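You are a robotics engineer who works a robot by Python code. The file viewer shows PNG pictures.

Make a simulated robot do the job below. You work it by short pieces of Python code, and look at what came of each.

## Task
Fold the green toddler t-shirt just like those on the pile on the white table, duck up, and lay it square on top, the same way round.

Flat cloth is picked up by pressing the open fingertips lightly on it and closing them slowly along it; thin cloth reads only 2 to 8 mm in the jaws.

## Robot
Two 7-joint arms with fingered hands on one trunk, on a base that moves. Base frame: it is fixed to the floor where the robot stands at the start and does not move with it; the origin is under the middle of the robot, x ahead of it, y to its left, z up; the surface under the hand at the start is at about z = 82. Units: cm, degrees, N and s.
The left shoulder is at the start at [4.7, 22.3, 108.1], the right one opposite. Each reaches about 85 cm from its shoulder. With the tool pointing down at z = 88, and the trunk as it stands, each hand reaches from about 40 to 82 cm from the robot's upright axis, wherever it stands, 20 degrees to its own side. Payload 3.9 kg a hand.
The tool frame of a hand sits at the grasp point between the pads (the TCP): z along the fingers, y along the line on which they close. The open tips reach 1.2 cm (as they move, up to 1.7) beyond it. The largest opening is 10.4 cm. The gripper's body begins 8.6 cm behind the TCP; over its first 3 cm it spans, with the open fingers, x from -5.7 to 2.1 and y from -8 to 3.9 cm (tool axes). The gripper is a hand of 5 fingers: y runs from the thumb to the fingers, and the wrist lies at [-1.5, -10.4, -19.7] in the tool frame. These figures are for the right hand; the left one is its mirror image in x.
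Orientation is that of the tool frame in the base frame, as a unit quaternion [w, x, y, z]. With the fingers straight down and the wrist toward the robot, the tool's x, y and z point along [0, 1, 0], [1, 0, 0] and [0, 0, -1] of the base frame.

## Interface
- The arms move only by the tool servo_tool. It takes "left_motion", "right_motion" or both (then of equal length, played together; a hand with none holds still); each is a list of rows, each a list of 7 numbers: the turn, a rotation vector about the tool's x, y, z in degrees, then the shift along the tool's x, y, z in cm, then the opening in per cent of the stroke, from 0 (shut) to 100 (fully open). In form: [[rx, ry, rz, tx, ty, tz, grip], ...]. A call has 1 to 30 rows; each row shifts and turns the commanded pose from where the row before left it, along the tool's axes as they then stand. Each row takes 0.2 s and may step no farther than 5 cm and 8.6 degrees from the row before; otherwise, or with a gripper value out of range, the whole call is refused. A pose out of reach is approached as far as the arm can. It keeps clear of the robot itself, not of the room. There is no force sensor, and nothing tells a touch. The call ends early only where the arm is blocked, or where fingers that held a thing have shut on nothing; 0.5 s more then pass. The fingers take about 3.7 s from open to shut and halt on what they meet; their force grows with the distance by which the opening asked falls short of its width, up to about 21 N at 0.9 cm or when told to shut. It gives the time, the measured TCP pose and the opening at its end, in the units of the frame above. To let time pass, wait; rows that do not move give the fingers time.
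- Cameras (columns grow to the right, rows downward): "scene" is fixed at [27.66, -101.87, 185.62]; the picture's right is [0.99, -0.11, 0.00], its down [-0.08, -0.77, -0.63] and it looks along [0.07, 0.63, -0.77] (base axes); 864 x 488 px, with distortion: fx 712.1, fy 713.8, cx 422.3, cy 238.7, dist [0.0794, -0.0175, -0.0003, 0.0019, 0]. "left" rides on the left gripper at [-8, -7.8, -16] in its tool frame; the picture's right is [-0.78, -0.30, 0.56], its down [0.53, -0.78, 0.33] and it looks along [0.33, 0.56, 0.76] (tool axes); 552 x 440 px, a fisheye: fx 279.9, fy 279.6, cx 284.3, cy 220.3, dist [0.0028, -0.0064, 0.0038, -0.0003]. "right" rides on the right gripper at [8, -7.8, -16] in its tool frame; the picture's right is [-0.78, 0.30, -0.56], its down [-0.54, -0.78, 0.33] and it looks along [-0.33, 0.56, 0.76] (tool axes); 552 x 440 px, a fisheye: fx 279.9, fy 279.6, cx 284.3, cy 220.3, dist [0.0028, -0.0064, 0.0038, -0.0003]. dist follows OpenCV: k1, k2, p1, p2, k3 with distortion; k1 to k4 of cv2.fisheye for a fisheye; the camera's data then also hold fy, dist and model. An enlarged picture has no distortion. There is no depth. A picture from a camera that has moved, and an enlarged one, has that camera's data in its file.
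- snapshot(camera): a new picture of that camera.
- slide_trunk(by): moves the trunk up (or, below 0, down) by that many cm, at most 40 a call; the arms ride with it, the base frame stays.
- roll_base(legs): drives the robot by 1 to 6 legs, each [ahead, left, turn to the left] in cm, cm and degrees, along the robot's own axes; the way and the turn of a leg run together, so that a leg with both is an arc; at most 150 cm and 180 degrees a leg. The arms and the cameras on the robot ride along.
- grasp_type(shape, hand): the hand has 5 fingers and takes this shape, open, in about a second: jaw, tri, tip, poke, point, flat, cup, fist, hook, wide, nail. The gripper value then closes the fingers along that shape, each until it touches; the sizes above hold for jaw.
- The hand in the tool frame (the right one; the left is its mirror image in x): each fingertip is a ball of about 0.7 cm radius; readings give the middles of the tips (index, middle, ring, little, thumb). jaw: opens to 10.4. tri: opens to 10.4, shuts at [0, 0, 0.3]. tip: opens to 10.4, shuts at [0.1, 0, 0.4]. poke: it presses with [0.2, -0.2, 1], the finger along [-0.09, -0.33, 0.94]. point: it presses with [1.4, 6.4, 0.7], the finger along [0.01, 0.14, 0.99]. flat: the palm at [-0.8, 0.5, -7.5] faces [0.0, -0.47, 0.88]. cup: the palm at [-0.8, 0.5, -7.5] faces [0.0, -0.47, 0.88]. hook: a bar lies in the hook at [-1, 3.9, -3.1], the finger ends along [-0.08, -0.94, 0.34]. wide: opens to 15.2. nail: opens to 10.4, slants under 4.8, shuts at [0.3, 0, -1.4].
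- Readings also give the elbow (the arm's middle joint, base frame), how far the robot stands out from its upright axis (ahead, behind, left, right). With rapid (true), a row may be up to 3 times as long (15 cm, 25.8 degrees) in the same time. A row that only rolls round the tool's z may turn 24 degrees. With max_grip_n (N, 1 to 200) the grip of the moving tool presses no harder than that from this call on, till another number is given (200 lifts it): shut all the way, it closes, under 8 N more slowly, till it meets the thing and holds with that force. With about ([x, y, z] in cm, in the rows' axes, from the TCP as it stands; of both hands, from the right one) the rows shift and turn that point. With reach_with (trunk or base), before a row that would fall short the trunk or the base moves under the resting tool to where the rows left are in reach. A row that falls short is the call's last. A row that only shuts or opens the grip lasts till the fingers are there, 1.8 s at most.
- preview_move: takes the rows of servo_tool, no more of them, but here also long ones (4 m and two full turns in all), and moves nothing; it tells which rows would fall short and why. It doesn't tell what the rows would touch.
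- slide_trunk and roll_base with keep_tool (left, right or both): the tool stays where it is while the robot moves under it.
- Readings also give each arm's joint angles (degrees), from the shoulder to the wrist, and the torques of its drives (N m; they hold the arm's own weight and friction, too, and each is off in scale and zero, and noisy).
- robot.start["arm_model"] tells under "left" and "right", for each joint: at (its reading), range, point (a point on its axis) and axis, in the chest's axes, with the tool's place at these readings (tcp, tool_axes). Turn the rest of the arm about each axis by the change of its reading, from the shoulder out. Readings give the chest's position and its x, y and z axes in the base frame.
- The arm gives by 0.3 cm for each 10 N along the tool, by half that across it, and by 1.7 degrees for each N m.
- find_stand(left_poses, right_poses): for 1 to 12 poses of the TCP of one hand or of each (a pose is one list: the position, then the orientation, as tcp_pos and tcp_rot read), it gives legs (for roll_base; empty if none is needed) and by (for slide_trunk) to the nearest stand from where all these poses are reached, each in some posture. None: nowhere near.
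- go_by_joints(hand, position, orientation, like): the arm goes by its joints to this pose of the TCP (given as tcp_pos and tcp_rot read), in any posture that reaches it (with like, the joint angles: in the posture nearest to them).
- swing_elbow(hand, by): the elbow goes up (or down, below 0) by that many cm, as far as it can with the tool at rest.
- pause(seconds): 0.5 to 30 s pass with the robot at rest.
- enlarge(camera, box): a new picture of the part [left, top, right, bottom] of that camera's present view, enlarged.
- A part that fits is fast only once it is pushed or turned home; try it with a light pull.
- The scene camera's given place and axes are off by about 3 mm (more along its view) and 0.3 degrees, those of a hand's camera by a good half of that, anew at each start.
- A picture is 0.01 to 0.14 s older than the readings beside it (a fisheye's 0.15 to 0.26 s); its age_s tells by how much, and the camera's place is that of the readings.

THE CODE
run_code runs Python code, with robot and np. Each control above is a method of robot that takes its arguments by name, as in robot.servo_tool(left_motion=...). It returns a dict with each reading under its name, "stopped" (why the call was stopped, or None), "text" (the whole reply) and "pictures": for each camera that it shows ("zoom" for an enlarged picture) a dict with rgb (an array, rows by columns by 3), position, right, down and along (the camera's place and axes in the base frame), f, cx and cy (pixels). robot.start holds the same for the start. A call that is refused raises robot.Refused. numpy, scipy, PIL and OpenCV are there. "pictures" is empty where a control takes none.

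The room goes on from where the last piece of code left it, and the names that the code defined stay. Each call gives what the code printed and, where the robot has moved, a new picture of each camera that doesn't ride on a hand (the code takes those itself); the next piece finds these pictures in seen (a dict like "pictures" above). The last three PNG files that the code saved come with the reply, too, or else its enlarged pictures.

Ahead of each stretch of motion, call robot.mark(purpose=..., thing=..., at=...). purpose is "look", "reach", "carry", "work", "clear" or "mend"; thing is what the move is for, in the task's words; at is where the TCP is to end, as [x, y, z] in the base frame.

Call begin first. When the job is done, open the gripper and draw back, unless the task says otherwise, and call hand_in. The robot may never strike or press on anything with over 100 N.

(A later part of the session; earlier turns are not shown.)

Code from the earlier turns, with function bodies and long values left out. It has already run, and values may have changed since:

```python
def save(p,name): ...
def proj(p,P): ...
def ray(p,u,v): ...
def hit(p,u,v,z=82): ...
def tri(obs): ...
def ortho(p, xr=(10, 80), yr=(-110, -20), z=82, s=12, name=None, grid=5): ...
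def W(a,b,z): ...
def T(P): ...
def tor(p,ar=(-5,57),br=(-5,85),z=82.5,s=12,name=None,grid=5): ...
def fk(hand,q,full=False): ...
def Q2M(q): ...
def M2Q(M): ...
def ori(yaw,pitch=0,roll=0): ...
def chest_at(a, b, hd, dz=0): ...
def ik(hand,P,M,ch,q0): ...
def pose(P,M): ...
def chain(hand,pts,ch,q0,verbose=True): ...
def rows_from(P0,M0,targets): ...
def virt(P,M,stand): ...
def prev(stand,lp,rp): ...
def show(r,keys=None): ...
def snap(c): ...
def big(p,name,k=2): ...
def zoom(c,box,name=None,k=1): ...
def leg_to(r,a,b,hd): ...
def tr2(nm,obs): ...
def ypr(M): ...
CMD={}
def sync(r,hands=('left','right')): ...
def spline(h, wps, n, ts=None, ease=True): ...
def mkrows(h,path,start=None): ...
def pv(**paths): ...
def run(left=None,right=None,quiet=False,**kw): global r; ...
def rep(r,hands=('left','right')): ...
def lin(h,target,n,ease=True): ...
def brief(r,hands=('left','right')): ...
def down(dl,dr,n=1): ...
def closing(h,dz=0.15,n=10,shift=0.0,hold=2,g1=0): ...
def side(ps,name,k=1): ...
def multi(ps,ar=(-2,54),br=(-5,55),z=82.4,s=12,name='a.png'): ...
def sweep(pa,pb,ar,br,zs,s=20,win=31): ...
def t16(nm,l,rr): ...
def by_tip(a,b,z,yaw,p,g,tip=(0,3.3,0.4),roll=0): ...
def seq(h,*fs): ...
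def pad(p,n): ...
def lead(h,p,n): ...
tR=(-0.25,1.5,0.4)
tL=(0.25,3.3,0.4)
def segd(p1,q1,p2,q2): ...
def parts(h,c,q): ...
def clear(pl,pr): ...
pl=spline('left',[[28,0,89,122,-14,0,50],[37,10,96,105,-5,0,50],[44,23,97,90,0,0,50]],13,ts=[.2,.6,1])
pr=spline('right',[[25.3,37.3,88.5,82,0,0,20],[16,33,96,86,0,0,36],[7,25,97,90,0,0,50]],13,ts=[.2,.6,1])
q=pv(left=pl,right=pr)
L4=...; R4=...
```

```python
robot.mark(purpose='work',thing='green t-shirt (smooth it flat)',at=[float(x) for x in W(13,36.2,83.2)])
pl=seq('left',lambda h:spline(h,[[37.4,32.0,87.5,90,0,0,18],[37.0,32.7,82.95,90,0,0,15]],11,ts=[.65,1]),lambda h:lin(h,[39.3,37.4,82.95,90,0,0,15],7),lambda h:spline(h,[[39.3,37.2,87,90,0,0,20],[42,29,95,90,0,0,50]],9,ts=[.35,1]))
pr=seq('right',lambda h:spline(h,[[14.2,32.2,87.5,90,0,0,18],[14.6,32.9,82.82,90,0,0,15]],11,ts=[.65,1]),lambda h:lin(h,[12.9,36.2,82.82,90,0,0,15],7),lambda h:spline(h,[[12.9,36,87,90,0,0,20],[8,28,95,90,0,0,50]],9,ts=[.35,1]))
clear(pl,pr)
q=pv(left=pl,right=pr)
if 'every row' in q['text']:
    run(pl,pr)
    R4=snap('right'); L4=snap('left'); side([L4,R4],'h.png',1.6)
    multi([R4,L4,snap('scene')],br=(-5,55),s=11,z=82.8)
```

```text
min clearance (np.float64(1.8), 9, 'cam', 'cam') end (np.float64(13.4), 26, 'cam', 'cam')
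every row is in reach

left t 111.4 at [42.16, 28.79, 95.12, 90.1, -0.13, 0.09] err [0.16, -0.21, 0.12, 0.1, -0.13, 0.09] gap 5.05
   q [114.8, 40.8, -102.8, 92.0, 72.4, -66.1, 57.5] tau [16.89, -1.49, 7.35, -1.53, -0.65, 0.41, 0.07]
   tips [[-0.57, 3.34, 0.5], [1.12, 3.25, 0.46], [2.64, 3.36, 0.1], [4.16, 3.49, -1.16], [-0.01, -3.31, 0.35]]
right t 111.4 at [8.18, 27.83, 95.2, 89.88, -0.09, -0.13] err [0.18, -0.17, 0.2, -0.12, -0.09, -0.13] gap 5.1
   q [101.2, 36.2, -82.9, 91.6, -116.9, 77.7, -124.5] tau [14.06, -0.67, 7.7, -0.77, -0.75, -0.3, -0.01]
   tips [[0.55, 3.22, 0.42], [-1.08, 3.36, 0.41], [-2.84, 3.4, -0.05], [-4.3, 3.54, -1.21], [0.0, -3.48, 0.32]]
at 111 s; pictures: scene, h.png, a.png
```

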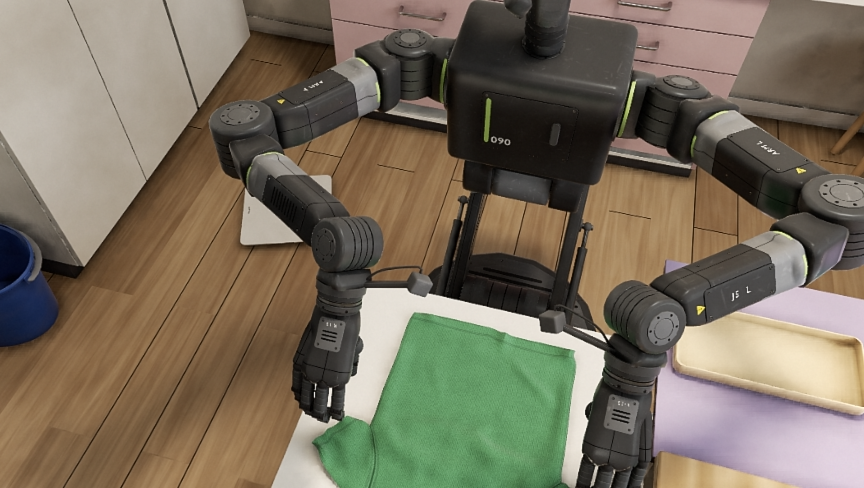

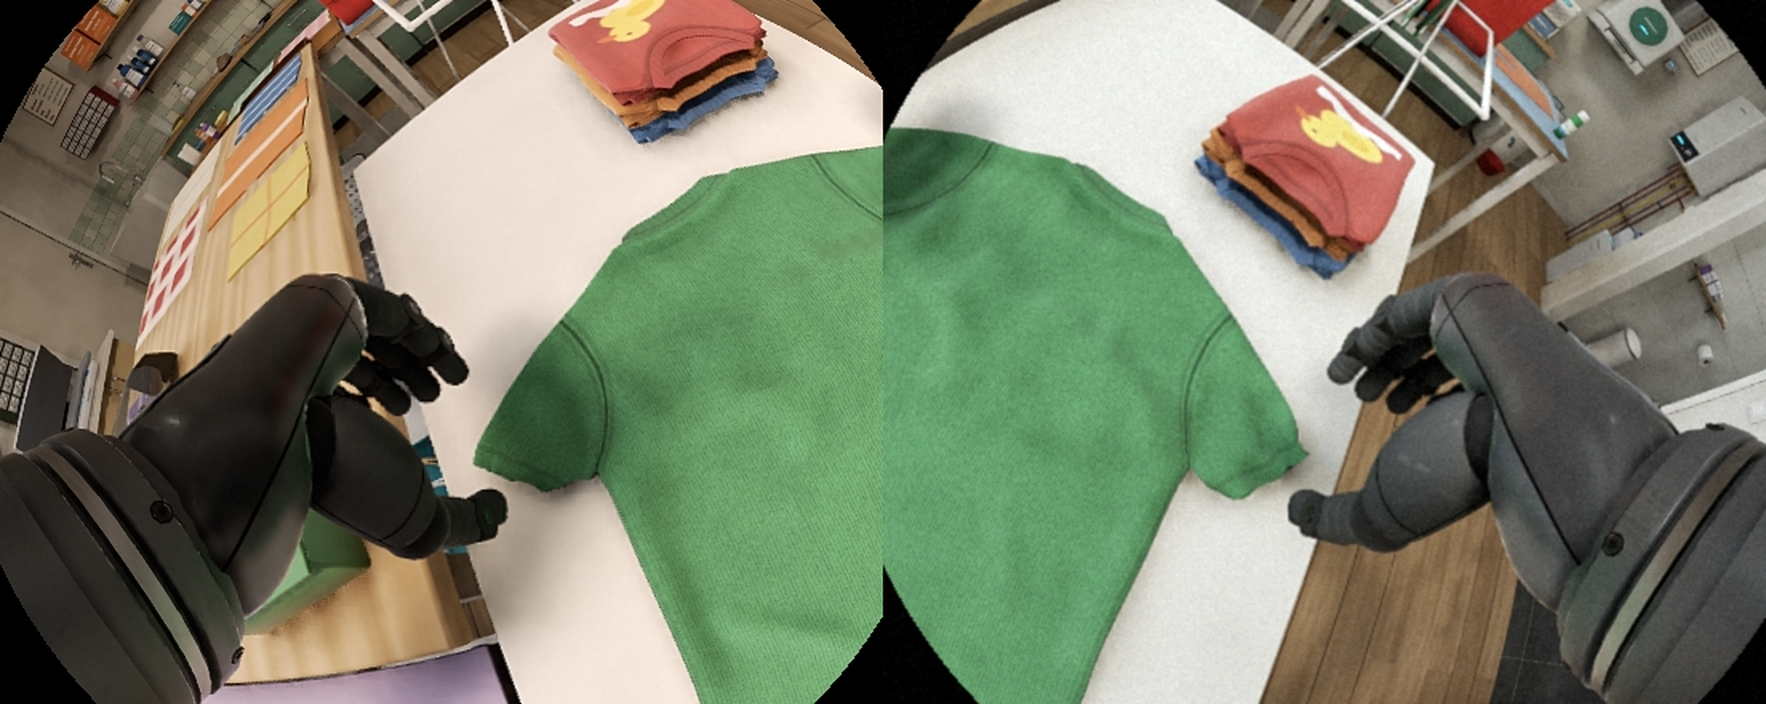

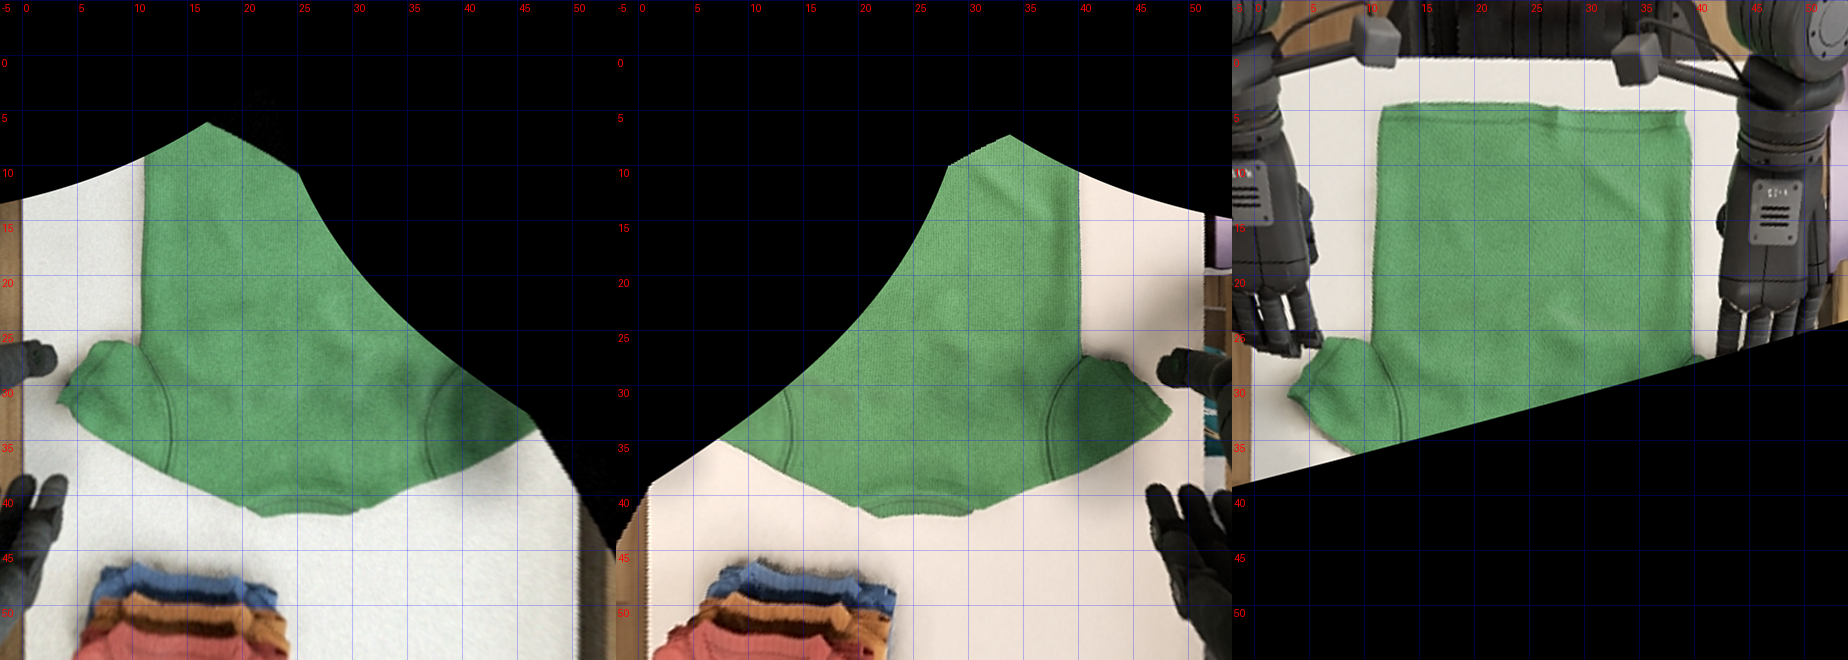

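```python
Za=zoom('right',[80,70,200,190]); Zb=zoom('right',[165,195,285,315]); Zc=zoom('left',[280,195,400,315]); Zd=zoom('left',[360,70,480,190])
side([Zd,Za],'z.png',1.5); side([Zc,Zb],'z2.png',1.5)
Zs=zoom('scene',[300,290,650,488],'z3.png',2)
```

```text
at 111 s; pictures: z.png, z2.png, z3.png
```

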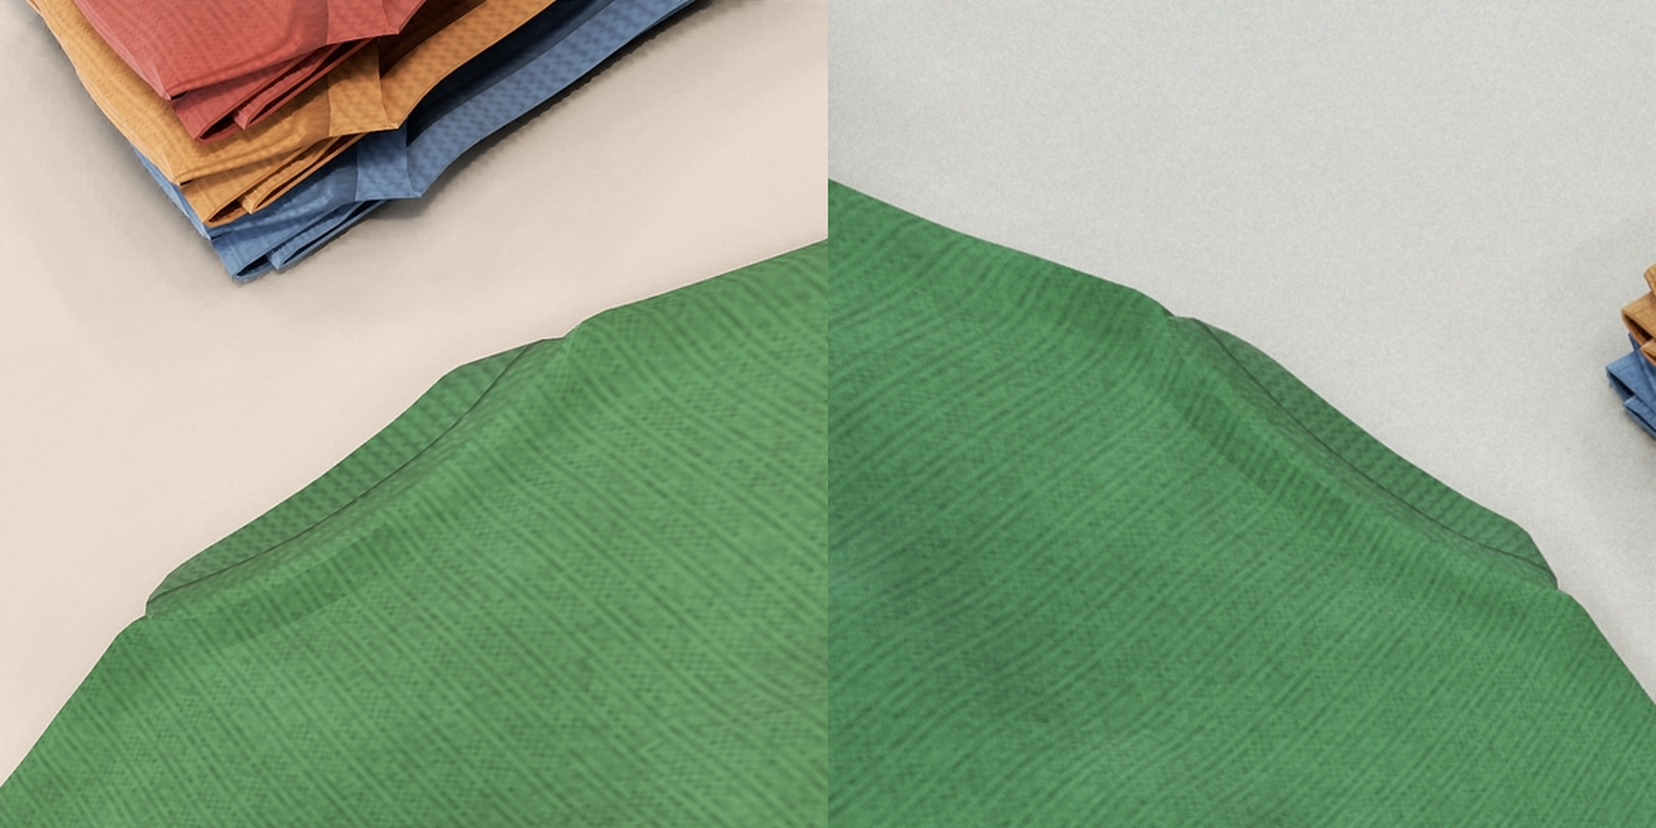

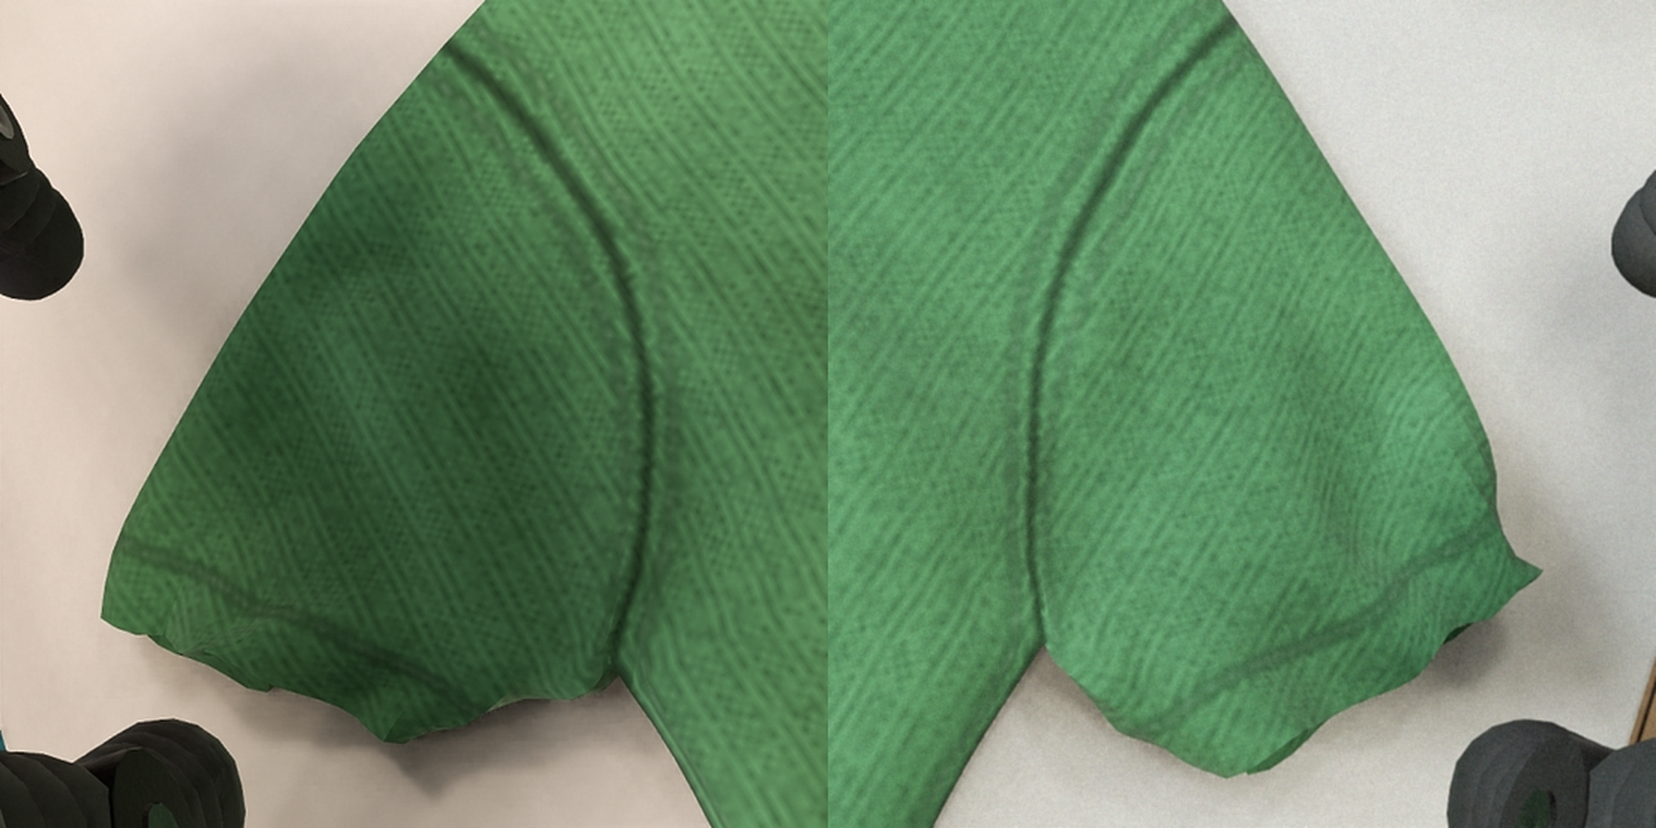

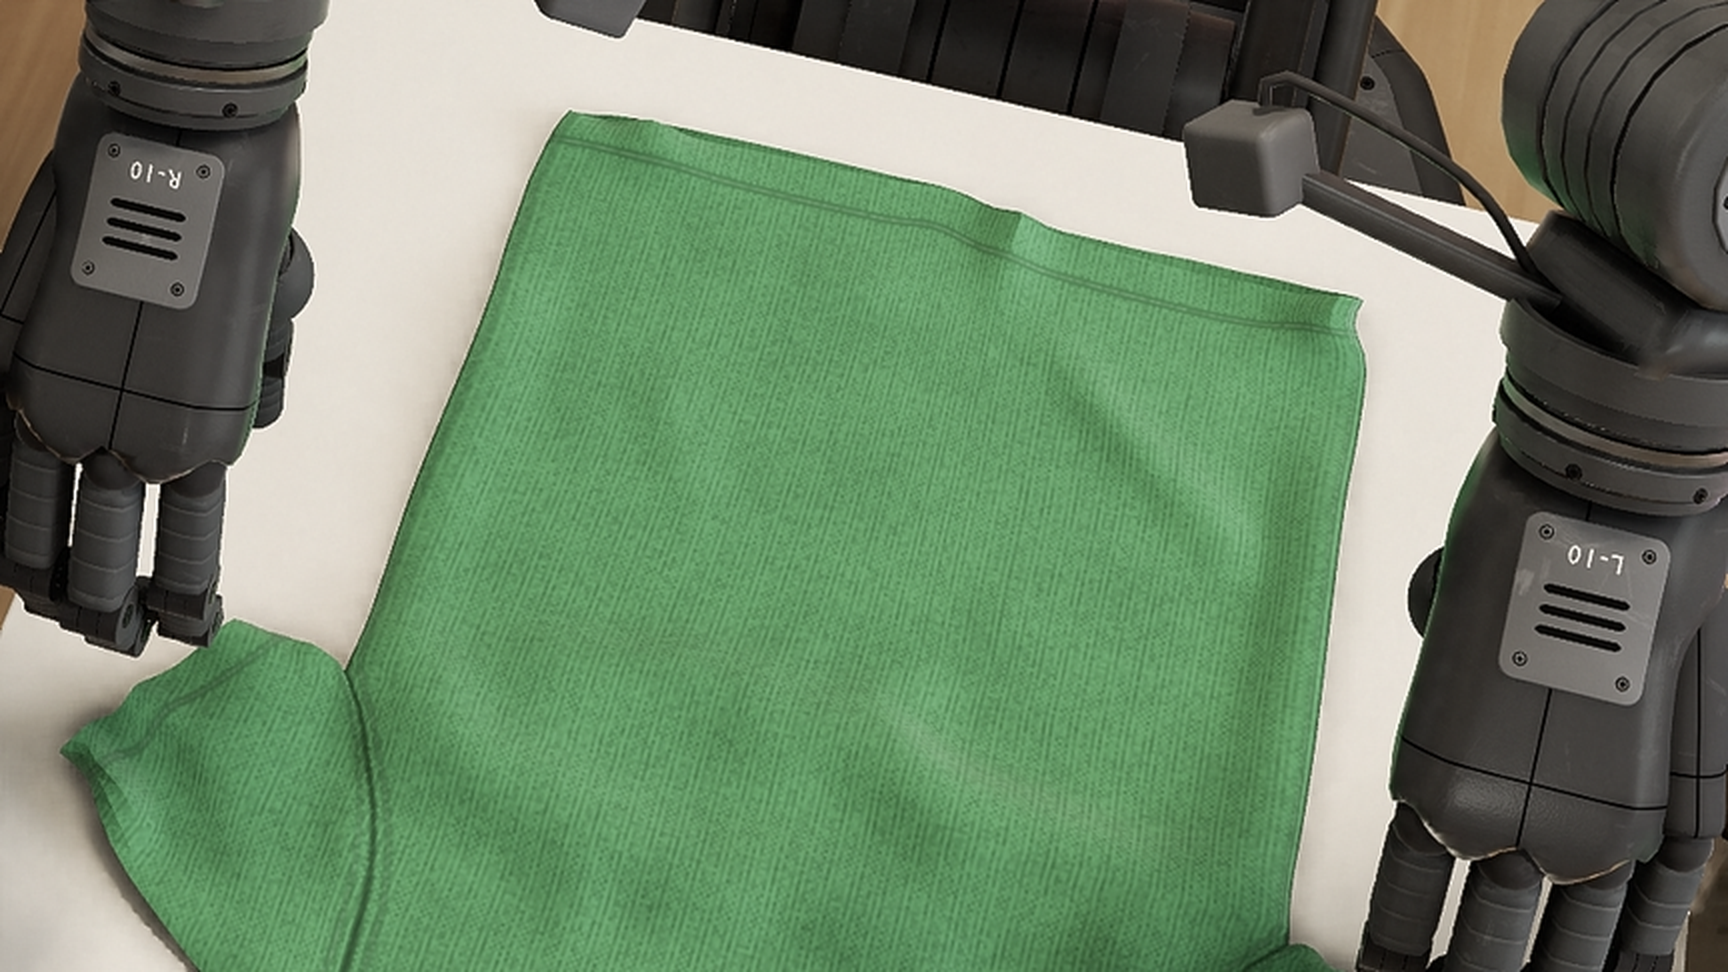

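```python
robot.mark(purpose='reach',thing='side of the green t-shirt (cuff and hem corner)',at=[float(x) for x in W(5.9,30,83.1)])
pl=seq('left',lambda h:spline(h,[[26,15,94,90,0,0,48],[13,8.3,88,90,0,0,47],[12.25,8.2,83.05,90,0,0,47]],15,ts=[.4,.75,1]))
pr=seq('right',lambda h:spline(h,[[6.0,29.8,89,108,0,0,50],[5.75,30.1,82.95,108,0,0,50]],15,ts=[.6,1]))
c=dict(CMD); CMD['left']=pl[-1]; CMD['right']=pr[-1]
cl=closing('left',dz=0.1,n=13,shift=2.0,hold=2); cr=closing('right',dz=0.1,n=13,shift=-0.8,hold=2)
def arc(h,a1,b1,z1,H,yaw1,roll1,n=16):
    c=CMD[h]; u=np.arange(1,n+1)/n; u=0.35*u+0.65*(3*u**2-2*u**3); th=np.pi*u; w=(1-np.cos(th))/2
    w=0.85*w+0.15*u
    return np.stack([c[0]+(a1-c[0])*w,c[1]+(b1-c[1])*w,c[2]+(z1-c[2])*w+H*np.sin(th),c[3]+(yaw1-c[3])*u,np.full(n,c[4]),c[5]+(roll1-c[5])*u,np.full(n,c[6])],1)
CMD['left']=cl[-1]; CMD['right']=cr[-1]
al=arc('left',21.3,10.1,85.0,3.4,90,-20); ar=arc('right',26.3,29.5,85.0,8.3,85,-15)
CMD.update(c)
clear(pl,pr); clear(al,ar)
q=pv(left=np.vstack([pl[2::3],al]),right=np.vstack([pr[2::3],ar]))
```

```text
min clearance (np.float64(5.9), 10, 'cam', 'fore') end (np.float64(6.0), 14, 'cam', 'fore')
min clearance (np.float64(3.4), 14, 'cam', 'fore') end (np.float64(3.4), 15, 'cam', 'fore')
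every row is in reach
at 111 s; pictures: scene
```

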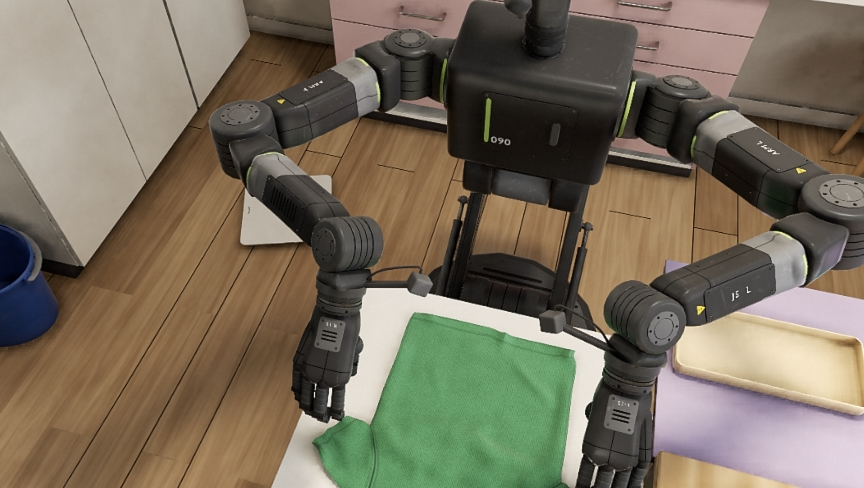

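```python
run(pl,pr)
Za=zoom('right',[200,190,370,360]); Zb=zoom('left',[200,190,370,360]); side([Zb,Za],'z.png',1.5)
```

```text
left t 114.8 at [12.29, 7.97, 83.29, 90.1, 0.2, 0.15] err [0.04, -0.23, 0.24, 0.1, 0.2, 0.15] gap 4.99
   q [99.6, -1.8, -101.1, 105.2, 54.1, -91.5, 111.0] tau [13.16, 0.04, 5.64, -0.27, -0.4, -0.02, 0.0]
   tips [[-0.61, 3.25, 0.43], [1.11, 3.08, 0.34], [2.66, 3.15, 0.1], [4.13, 3.41, -1.25], [-0.01, -3.31, 0.35]]
right t 114.8 at [5.9, 29.95, 83.35, 107.8, -0.0, 0.0] err [0.15, -0.15, 0.4, -0.2, -0.0, 0.0] gap 5.16
   q [91.1, 32.6, -89.5, 85.7, -130.8, 75.5, -104.3] tau [12.44, 0.03, 5.96, -0.08, -0.36, -0.02, -0.06]
   tips [[0.55, 3.22, 0.42], [-1.08, 3.36, 0.41], [-2.84, 3.4, -0.05], [-4.3, 3.54, -1.21], [0.0, -3.48, 0.32]]
at 115 s; pictures: scene, z.png
```

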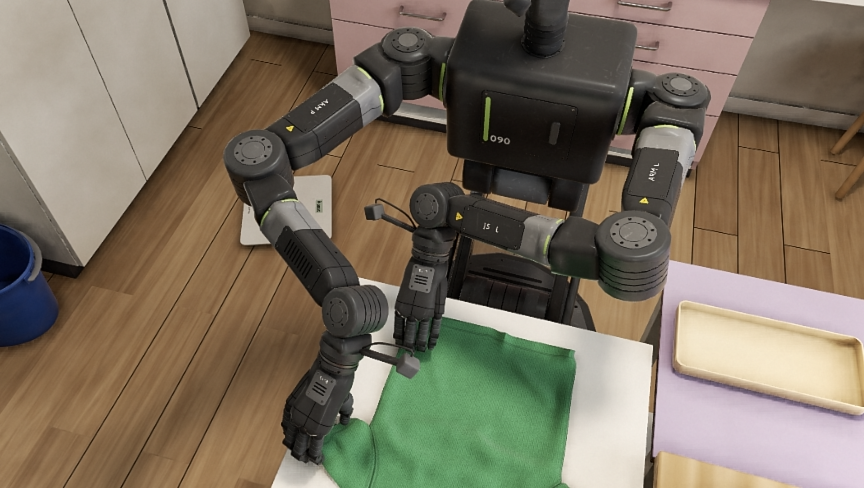

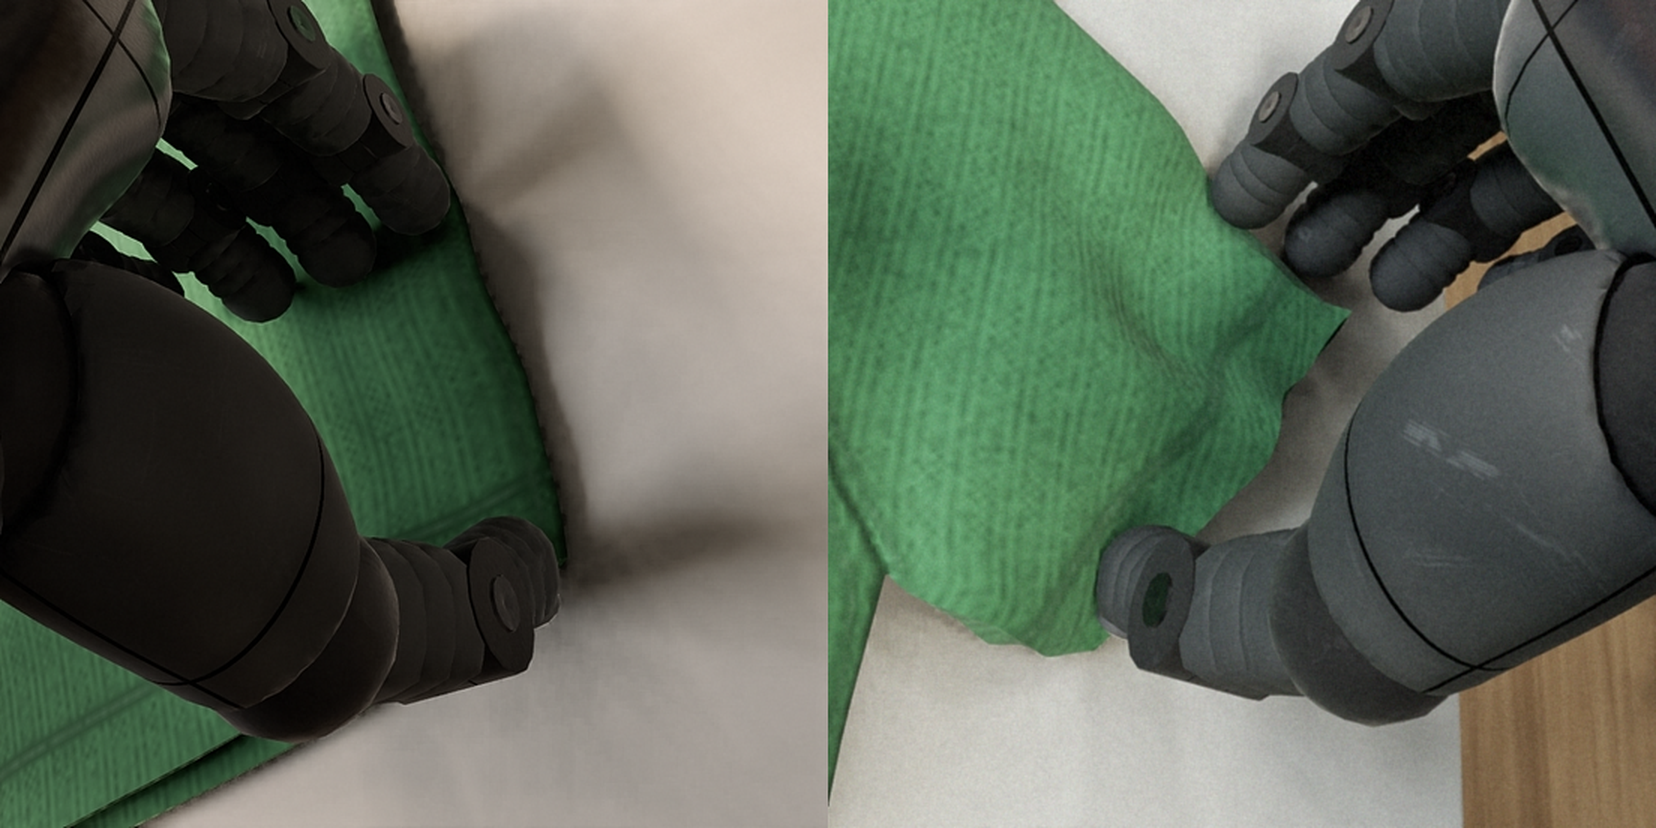

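```python
cl=closing('left',dz=0.1,n=13,shift=2.0,hold=3); cr=closing('right',dz=0.08,n=13,shift=-0.8,hold=3)
cr[:,0]+=np.clip(np.arange(len(cr))/13,0,1)*0.5
run(cl,cr)
Za=zoom('right',[200,190,370,360]); Zb=zoom('left',[200,190,370,360]); side([Zb,Za],'z.png',1.5)
```

```text
left t 118.8 at [12.33, 9.86, 83.24, 90.1, 0.09, 0.13] err [0.08, -0.34, 0.29, 0.1, 0.09, 0.13] gap 0.93
   q [99.4, -1.0, -101.0, 102.4, 53.8, -89.4, 108.0] tau [12.18, 0.55, 5.19, -0.82, -0.41, 0.02, -0.01]
   tips [[-0.65, 1.16, 0.36], [1.11, 1.14, 0.33], [2.71, 0.76, 0.04], [4.32, 0.98, -1.19], [-0.25, -0.32, 0.01]]
right t 118.8 at [6.63, 29.27, 83.2, 107.91, 0.04, -0.11] err [0.13, -0.07, 0.33, -0.09, 0.04, -0.11] gap 0.99
   q [91.0, 32.4, -89.7, 87.4, -131.4, 76.6, -102.7] tau [13.4, -0.23, 6.71, 0.12, -0.63, -0.13, 0.0]
   tips [[0.71, 1.32, 0.48], [-1.16, 1.28, 0.29], [-2.69, 0.8, -0.04], [-4.36, 1.03, -1.22], [0.19, -0.23, -0.07]]
at 119 s; pictures: scene, z.png
```

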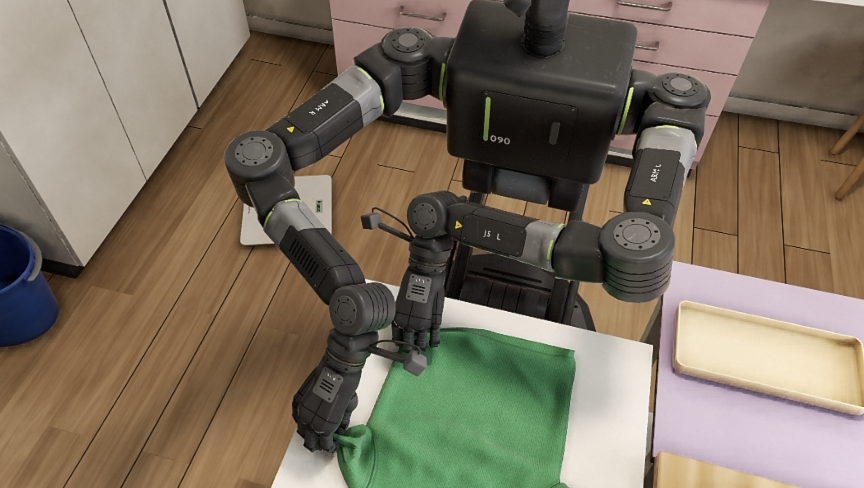

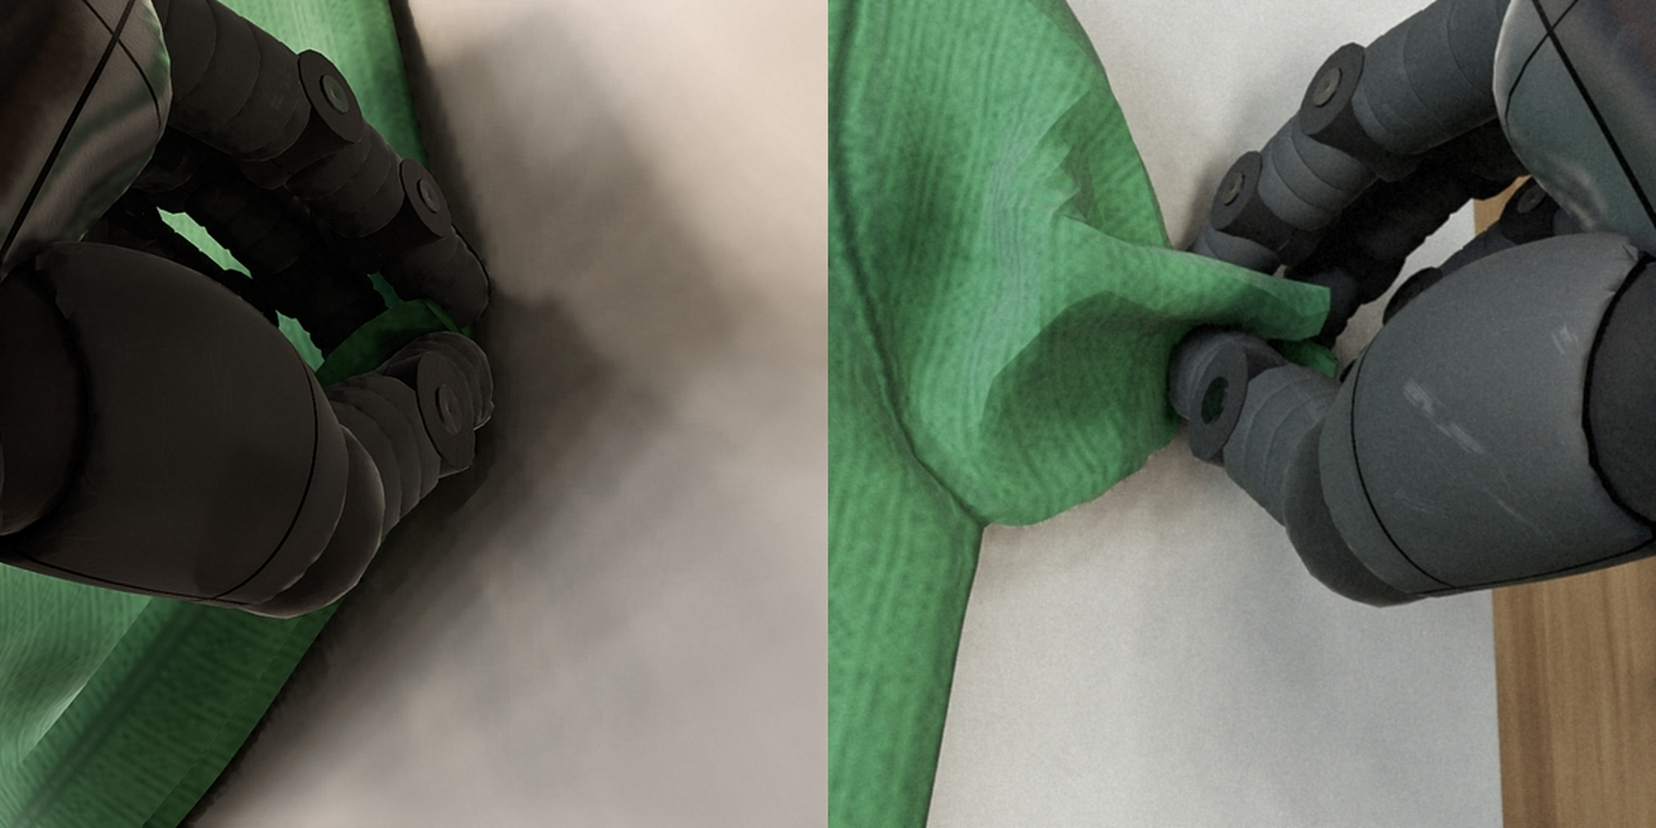

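```python
robot.mark(purpose='work',thing='side of the green t-shirt (fold it in)',at=[float(x) for x in W(26.3,29.5,85)])
al=arc('left',21.3,9.6,85.2,3.8,90,-20,n=18); ar=arc('right',26.0,29.5,85.2,8.5,85,-15,n=18)
run(al,ar)
R4=snap('right'); L4=snap('left'); side([L4,R4],'h.png',1.6)
multi([R4,L4,snap('scene')],br=(-5,55),s=11,z=83.2)
```

```text
left t 123.7 at [21.48, 9.39, 85.34, 90.24, -0.23, -19.96] err [0.18, -0.21, 0.14, 0.24, -0.23, 0.04] gap 0.9
   q [95.5, 28.4, -97.5, 126.8, 42.5, -76.1, 113.8] tau [13.49, -0.07, 6.2, 0.27, -0.76, 0.1, -0.02]
   tips [[-0.65, 1.16, 0.36], [1.03, 1.04, 0.25], [2.71, 0.72, 0.01], [4.3, 0.89, -1.19], [-0.25, -0.32, 0.01]]
right t 123.7 at [26.3, 29.39, 85.4, 84.87, 0.26, -15.05] err [0.3, -0.11, 0.2, -0.13, 0.26, -0.05] gap 0.52
   q [96.9, 1.2, -95.2, 67.7, -128.4, 79.2, -118.9] tau [15.41, 0.05, 6.51, -0.56, -0.95, -0.03, 0.03]
   tips [[0.66, 1.34, 0.53], [-1.13, 0.78, 0.18], [-2.75, 0.55, 0.0], [-4.29, 0.78, -1.18], [0.36, -0.1, -0.02]]
at 124 s; pictures: scene, h.png, a.png
```

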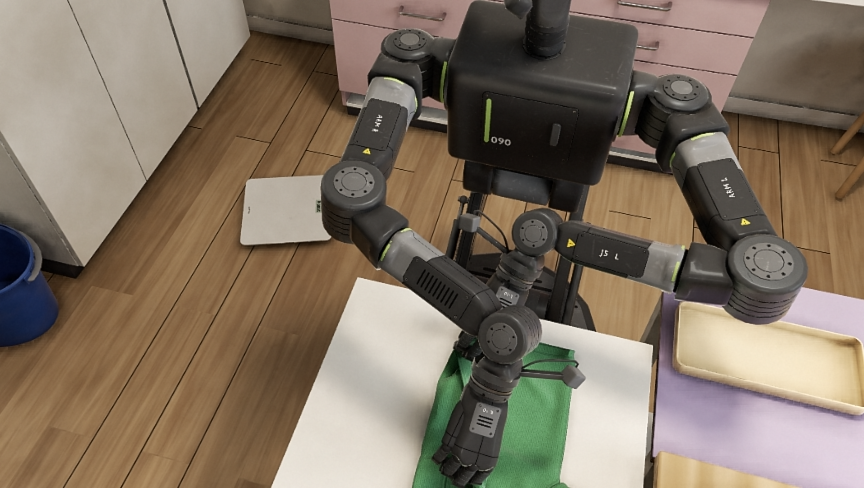

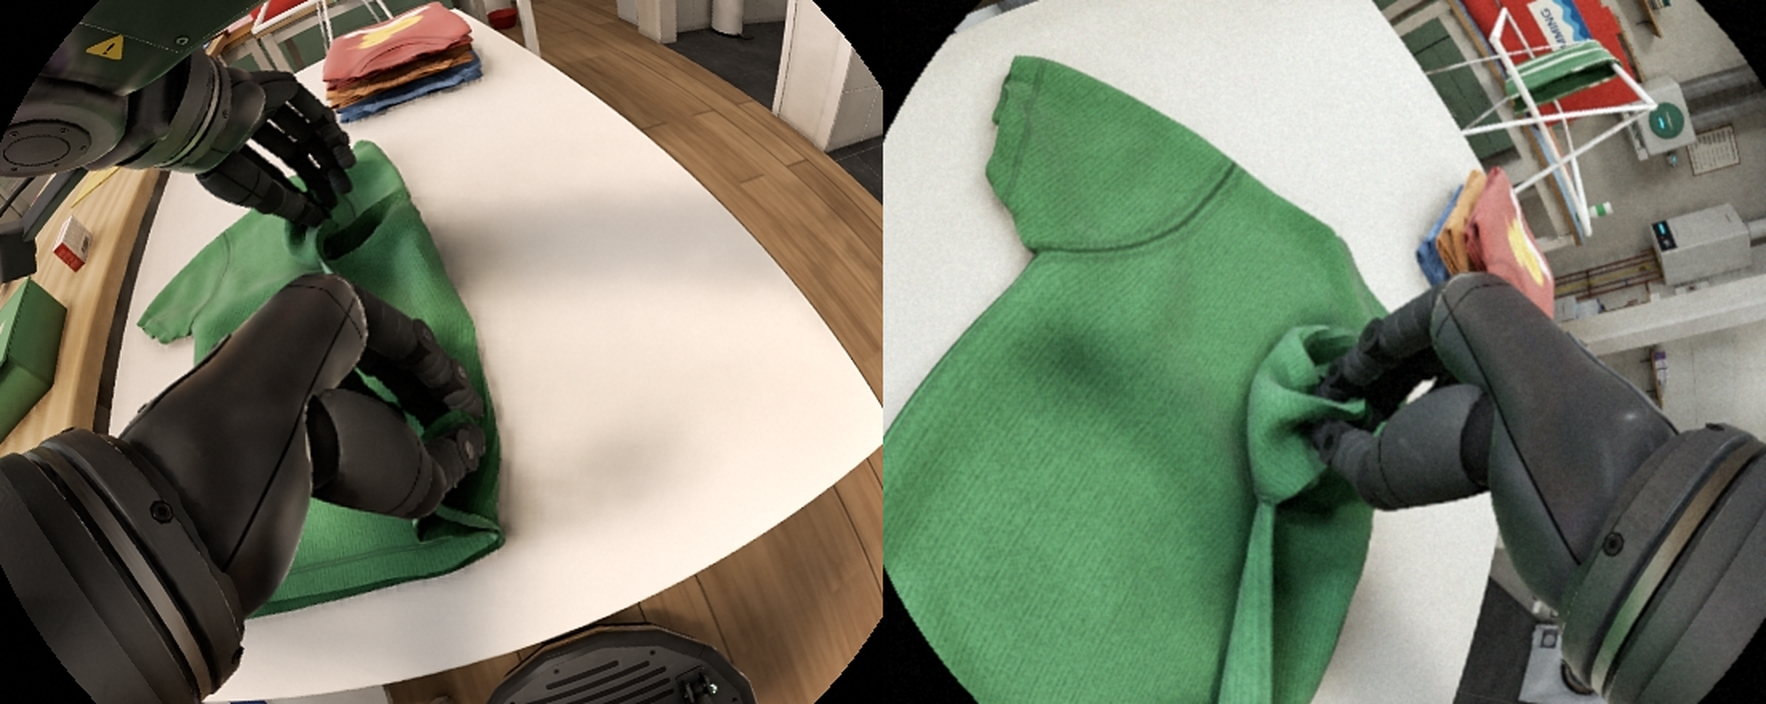

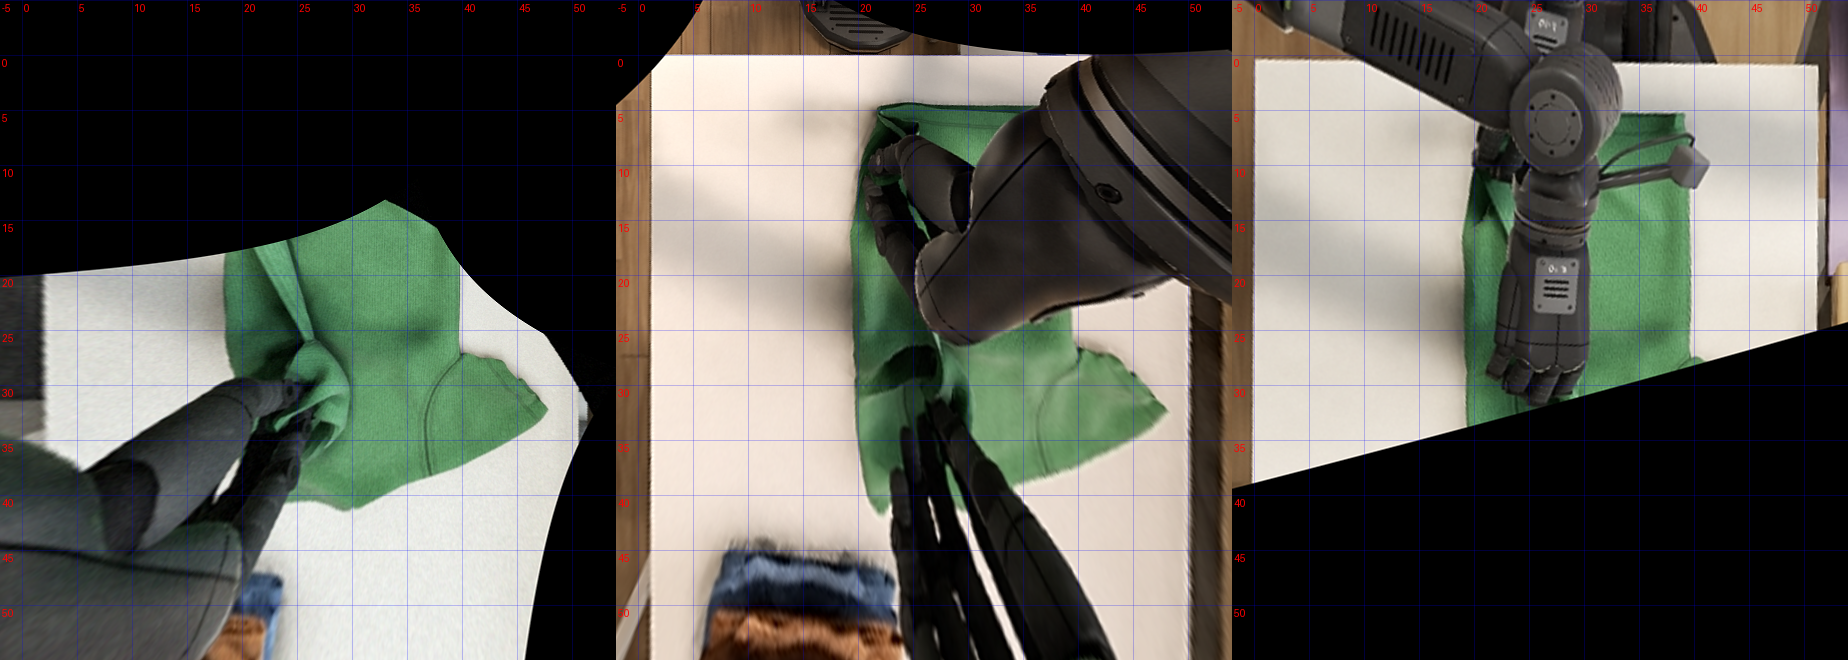

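```python
robot.mark(purpose='mend',thing='side of the green t-shirt (fold line)',at=[float(x) for x in W(20,29.5,90)])
pl=spline('left',[[18.5,9.4,87,90,0,-38,0],[16.8,9.3,87.2,90,0,-55,0]],10,ts=[.55,1])
pr=spline('right',[[23,29.5,88.8,87,0,-25,0],[20.2,29.5,89.8,90,0,-35,0]],10,ts=[.55,1])
clear(pl,pr)
q=pv(left=pl,right=pr)
if 'every row' in q['text']:
    run(pl,pr)
    R4=snap('right'); L4=snap('left'); side([L4,R4],'h.png',1.6)
    multi([R4,L4,snap('scene')],br=(-5,55),s=11,z=83.2)
    Zs=zoom('scene',[300,290,650,488],'z3.png',2)
```

```text
min clearance (np.float64(4.1), 0, 'cam', 'fore') end (np.float64(7.1), 9, 'cam', 'fore')
every row is in reach

left t 126.4 at [17.0, 9.16, 87.3, 89.97, -0.05, -55.12] err [0.2, -0.14, 0.1, -0.03, -0.05, -0.12] gap 0.9
   q [76.2, 37.6, -90.3, 128.5, 14.8, -50.8, 132.2] tau [12.06, 0.81, 6.43, 2.09, -0.74, 0.48, -0.05]
   tips [[-0.65, 1.16, 0.36], [1.03, 1.04, 0.25], [2.71, 0.72, 0.01], [4.3, 0.89, -1.19], [-0.25, -0.32, 0.01]]
right t 126.4 at [20.53, 29.41, 90.01, 90.0, -0.2, -35.21] err [0.33, -0.09, 0.21, 0.0, -0.2, -0.21] gap 0.49
   q [100.7, -2.2, -97.2, 63.4, -131.8, 95.3, -128.1] tau [15.7, -0.26, 5.52, -1.34, -1.08, 0.11, 0.05]
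   tips [[0.66, 1.34, 0.53], [-1.13, 0.78, 0.18], [-2.75, 0.55, 0.0], [-4.29, 0.78, -1.18], [0.36, -0.1, -0.02]]
at 126 s; pictures: scene, h.png, a.png, z3.png
```

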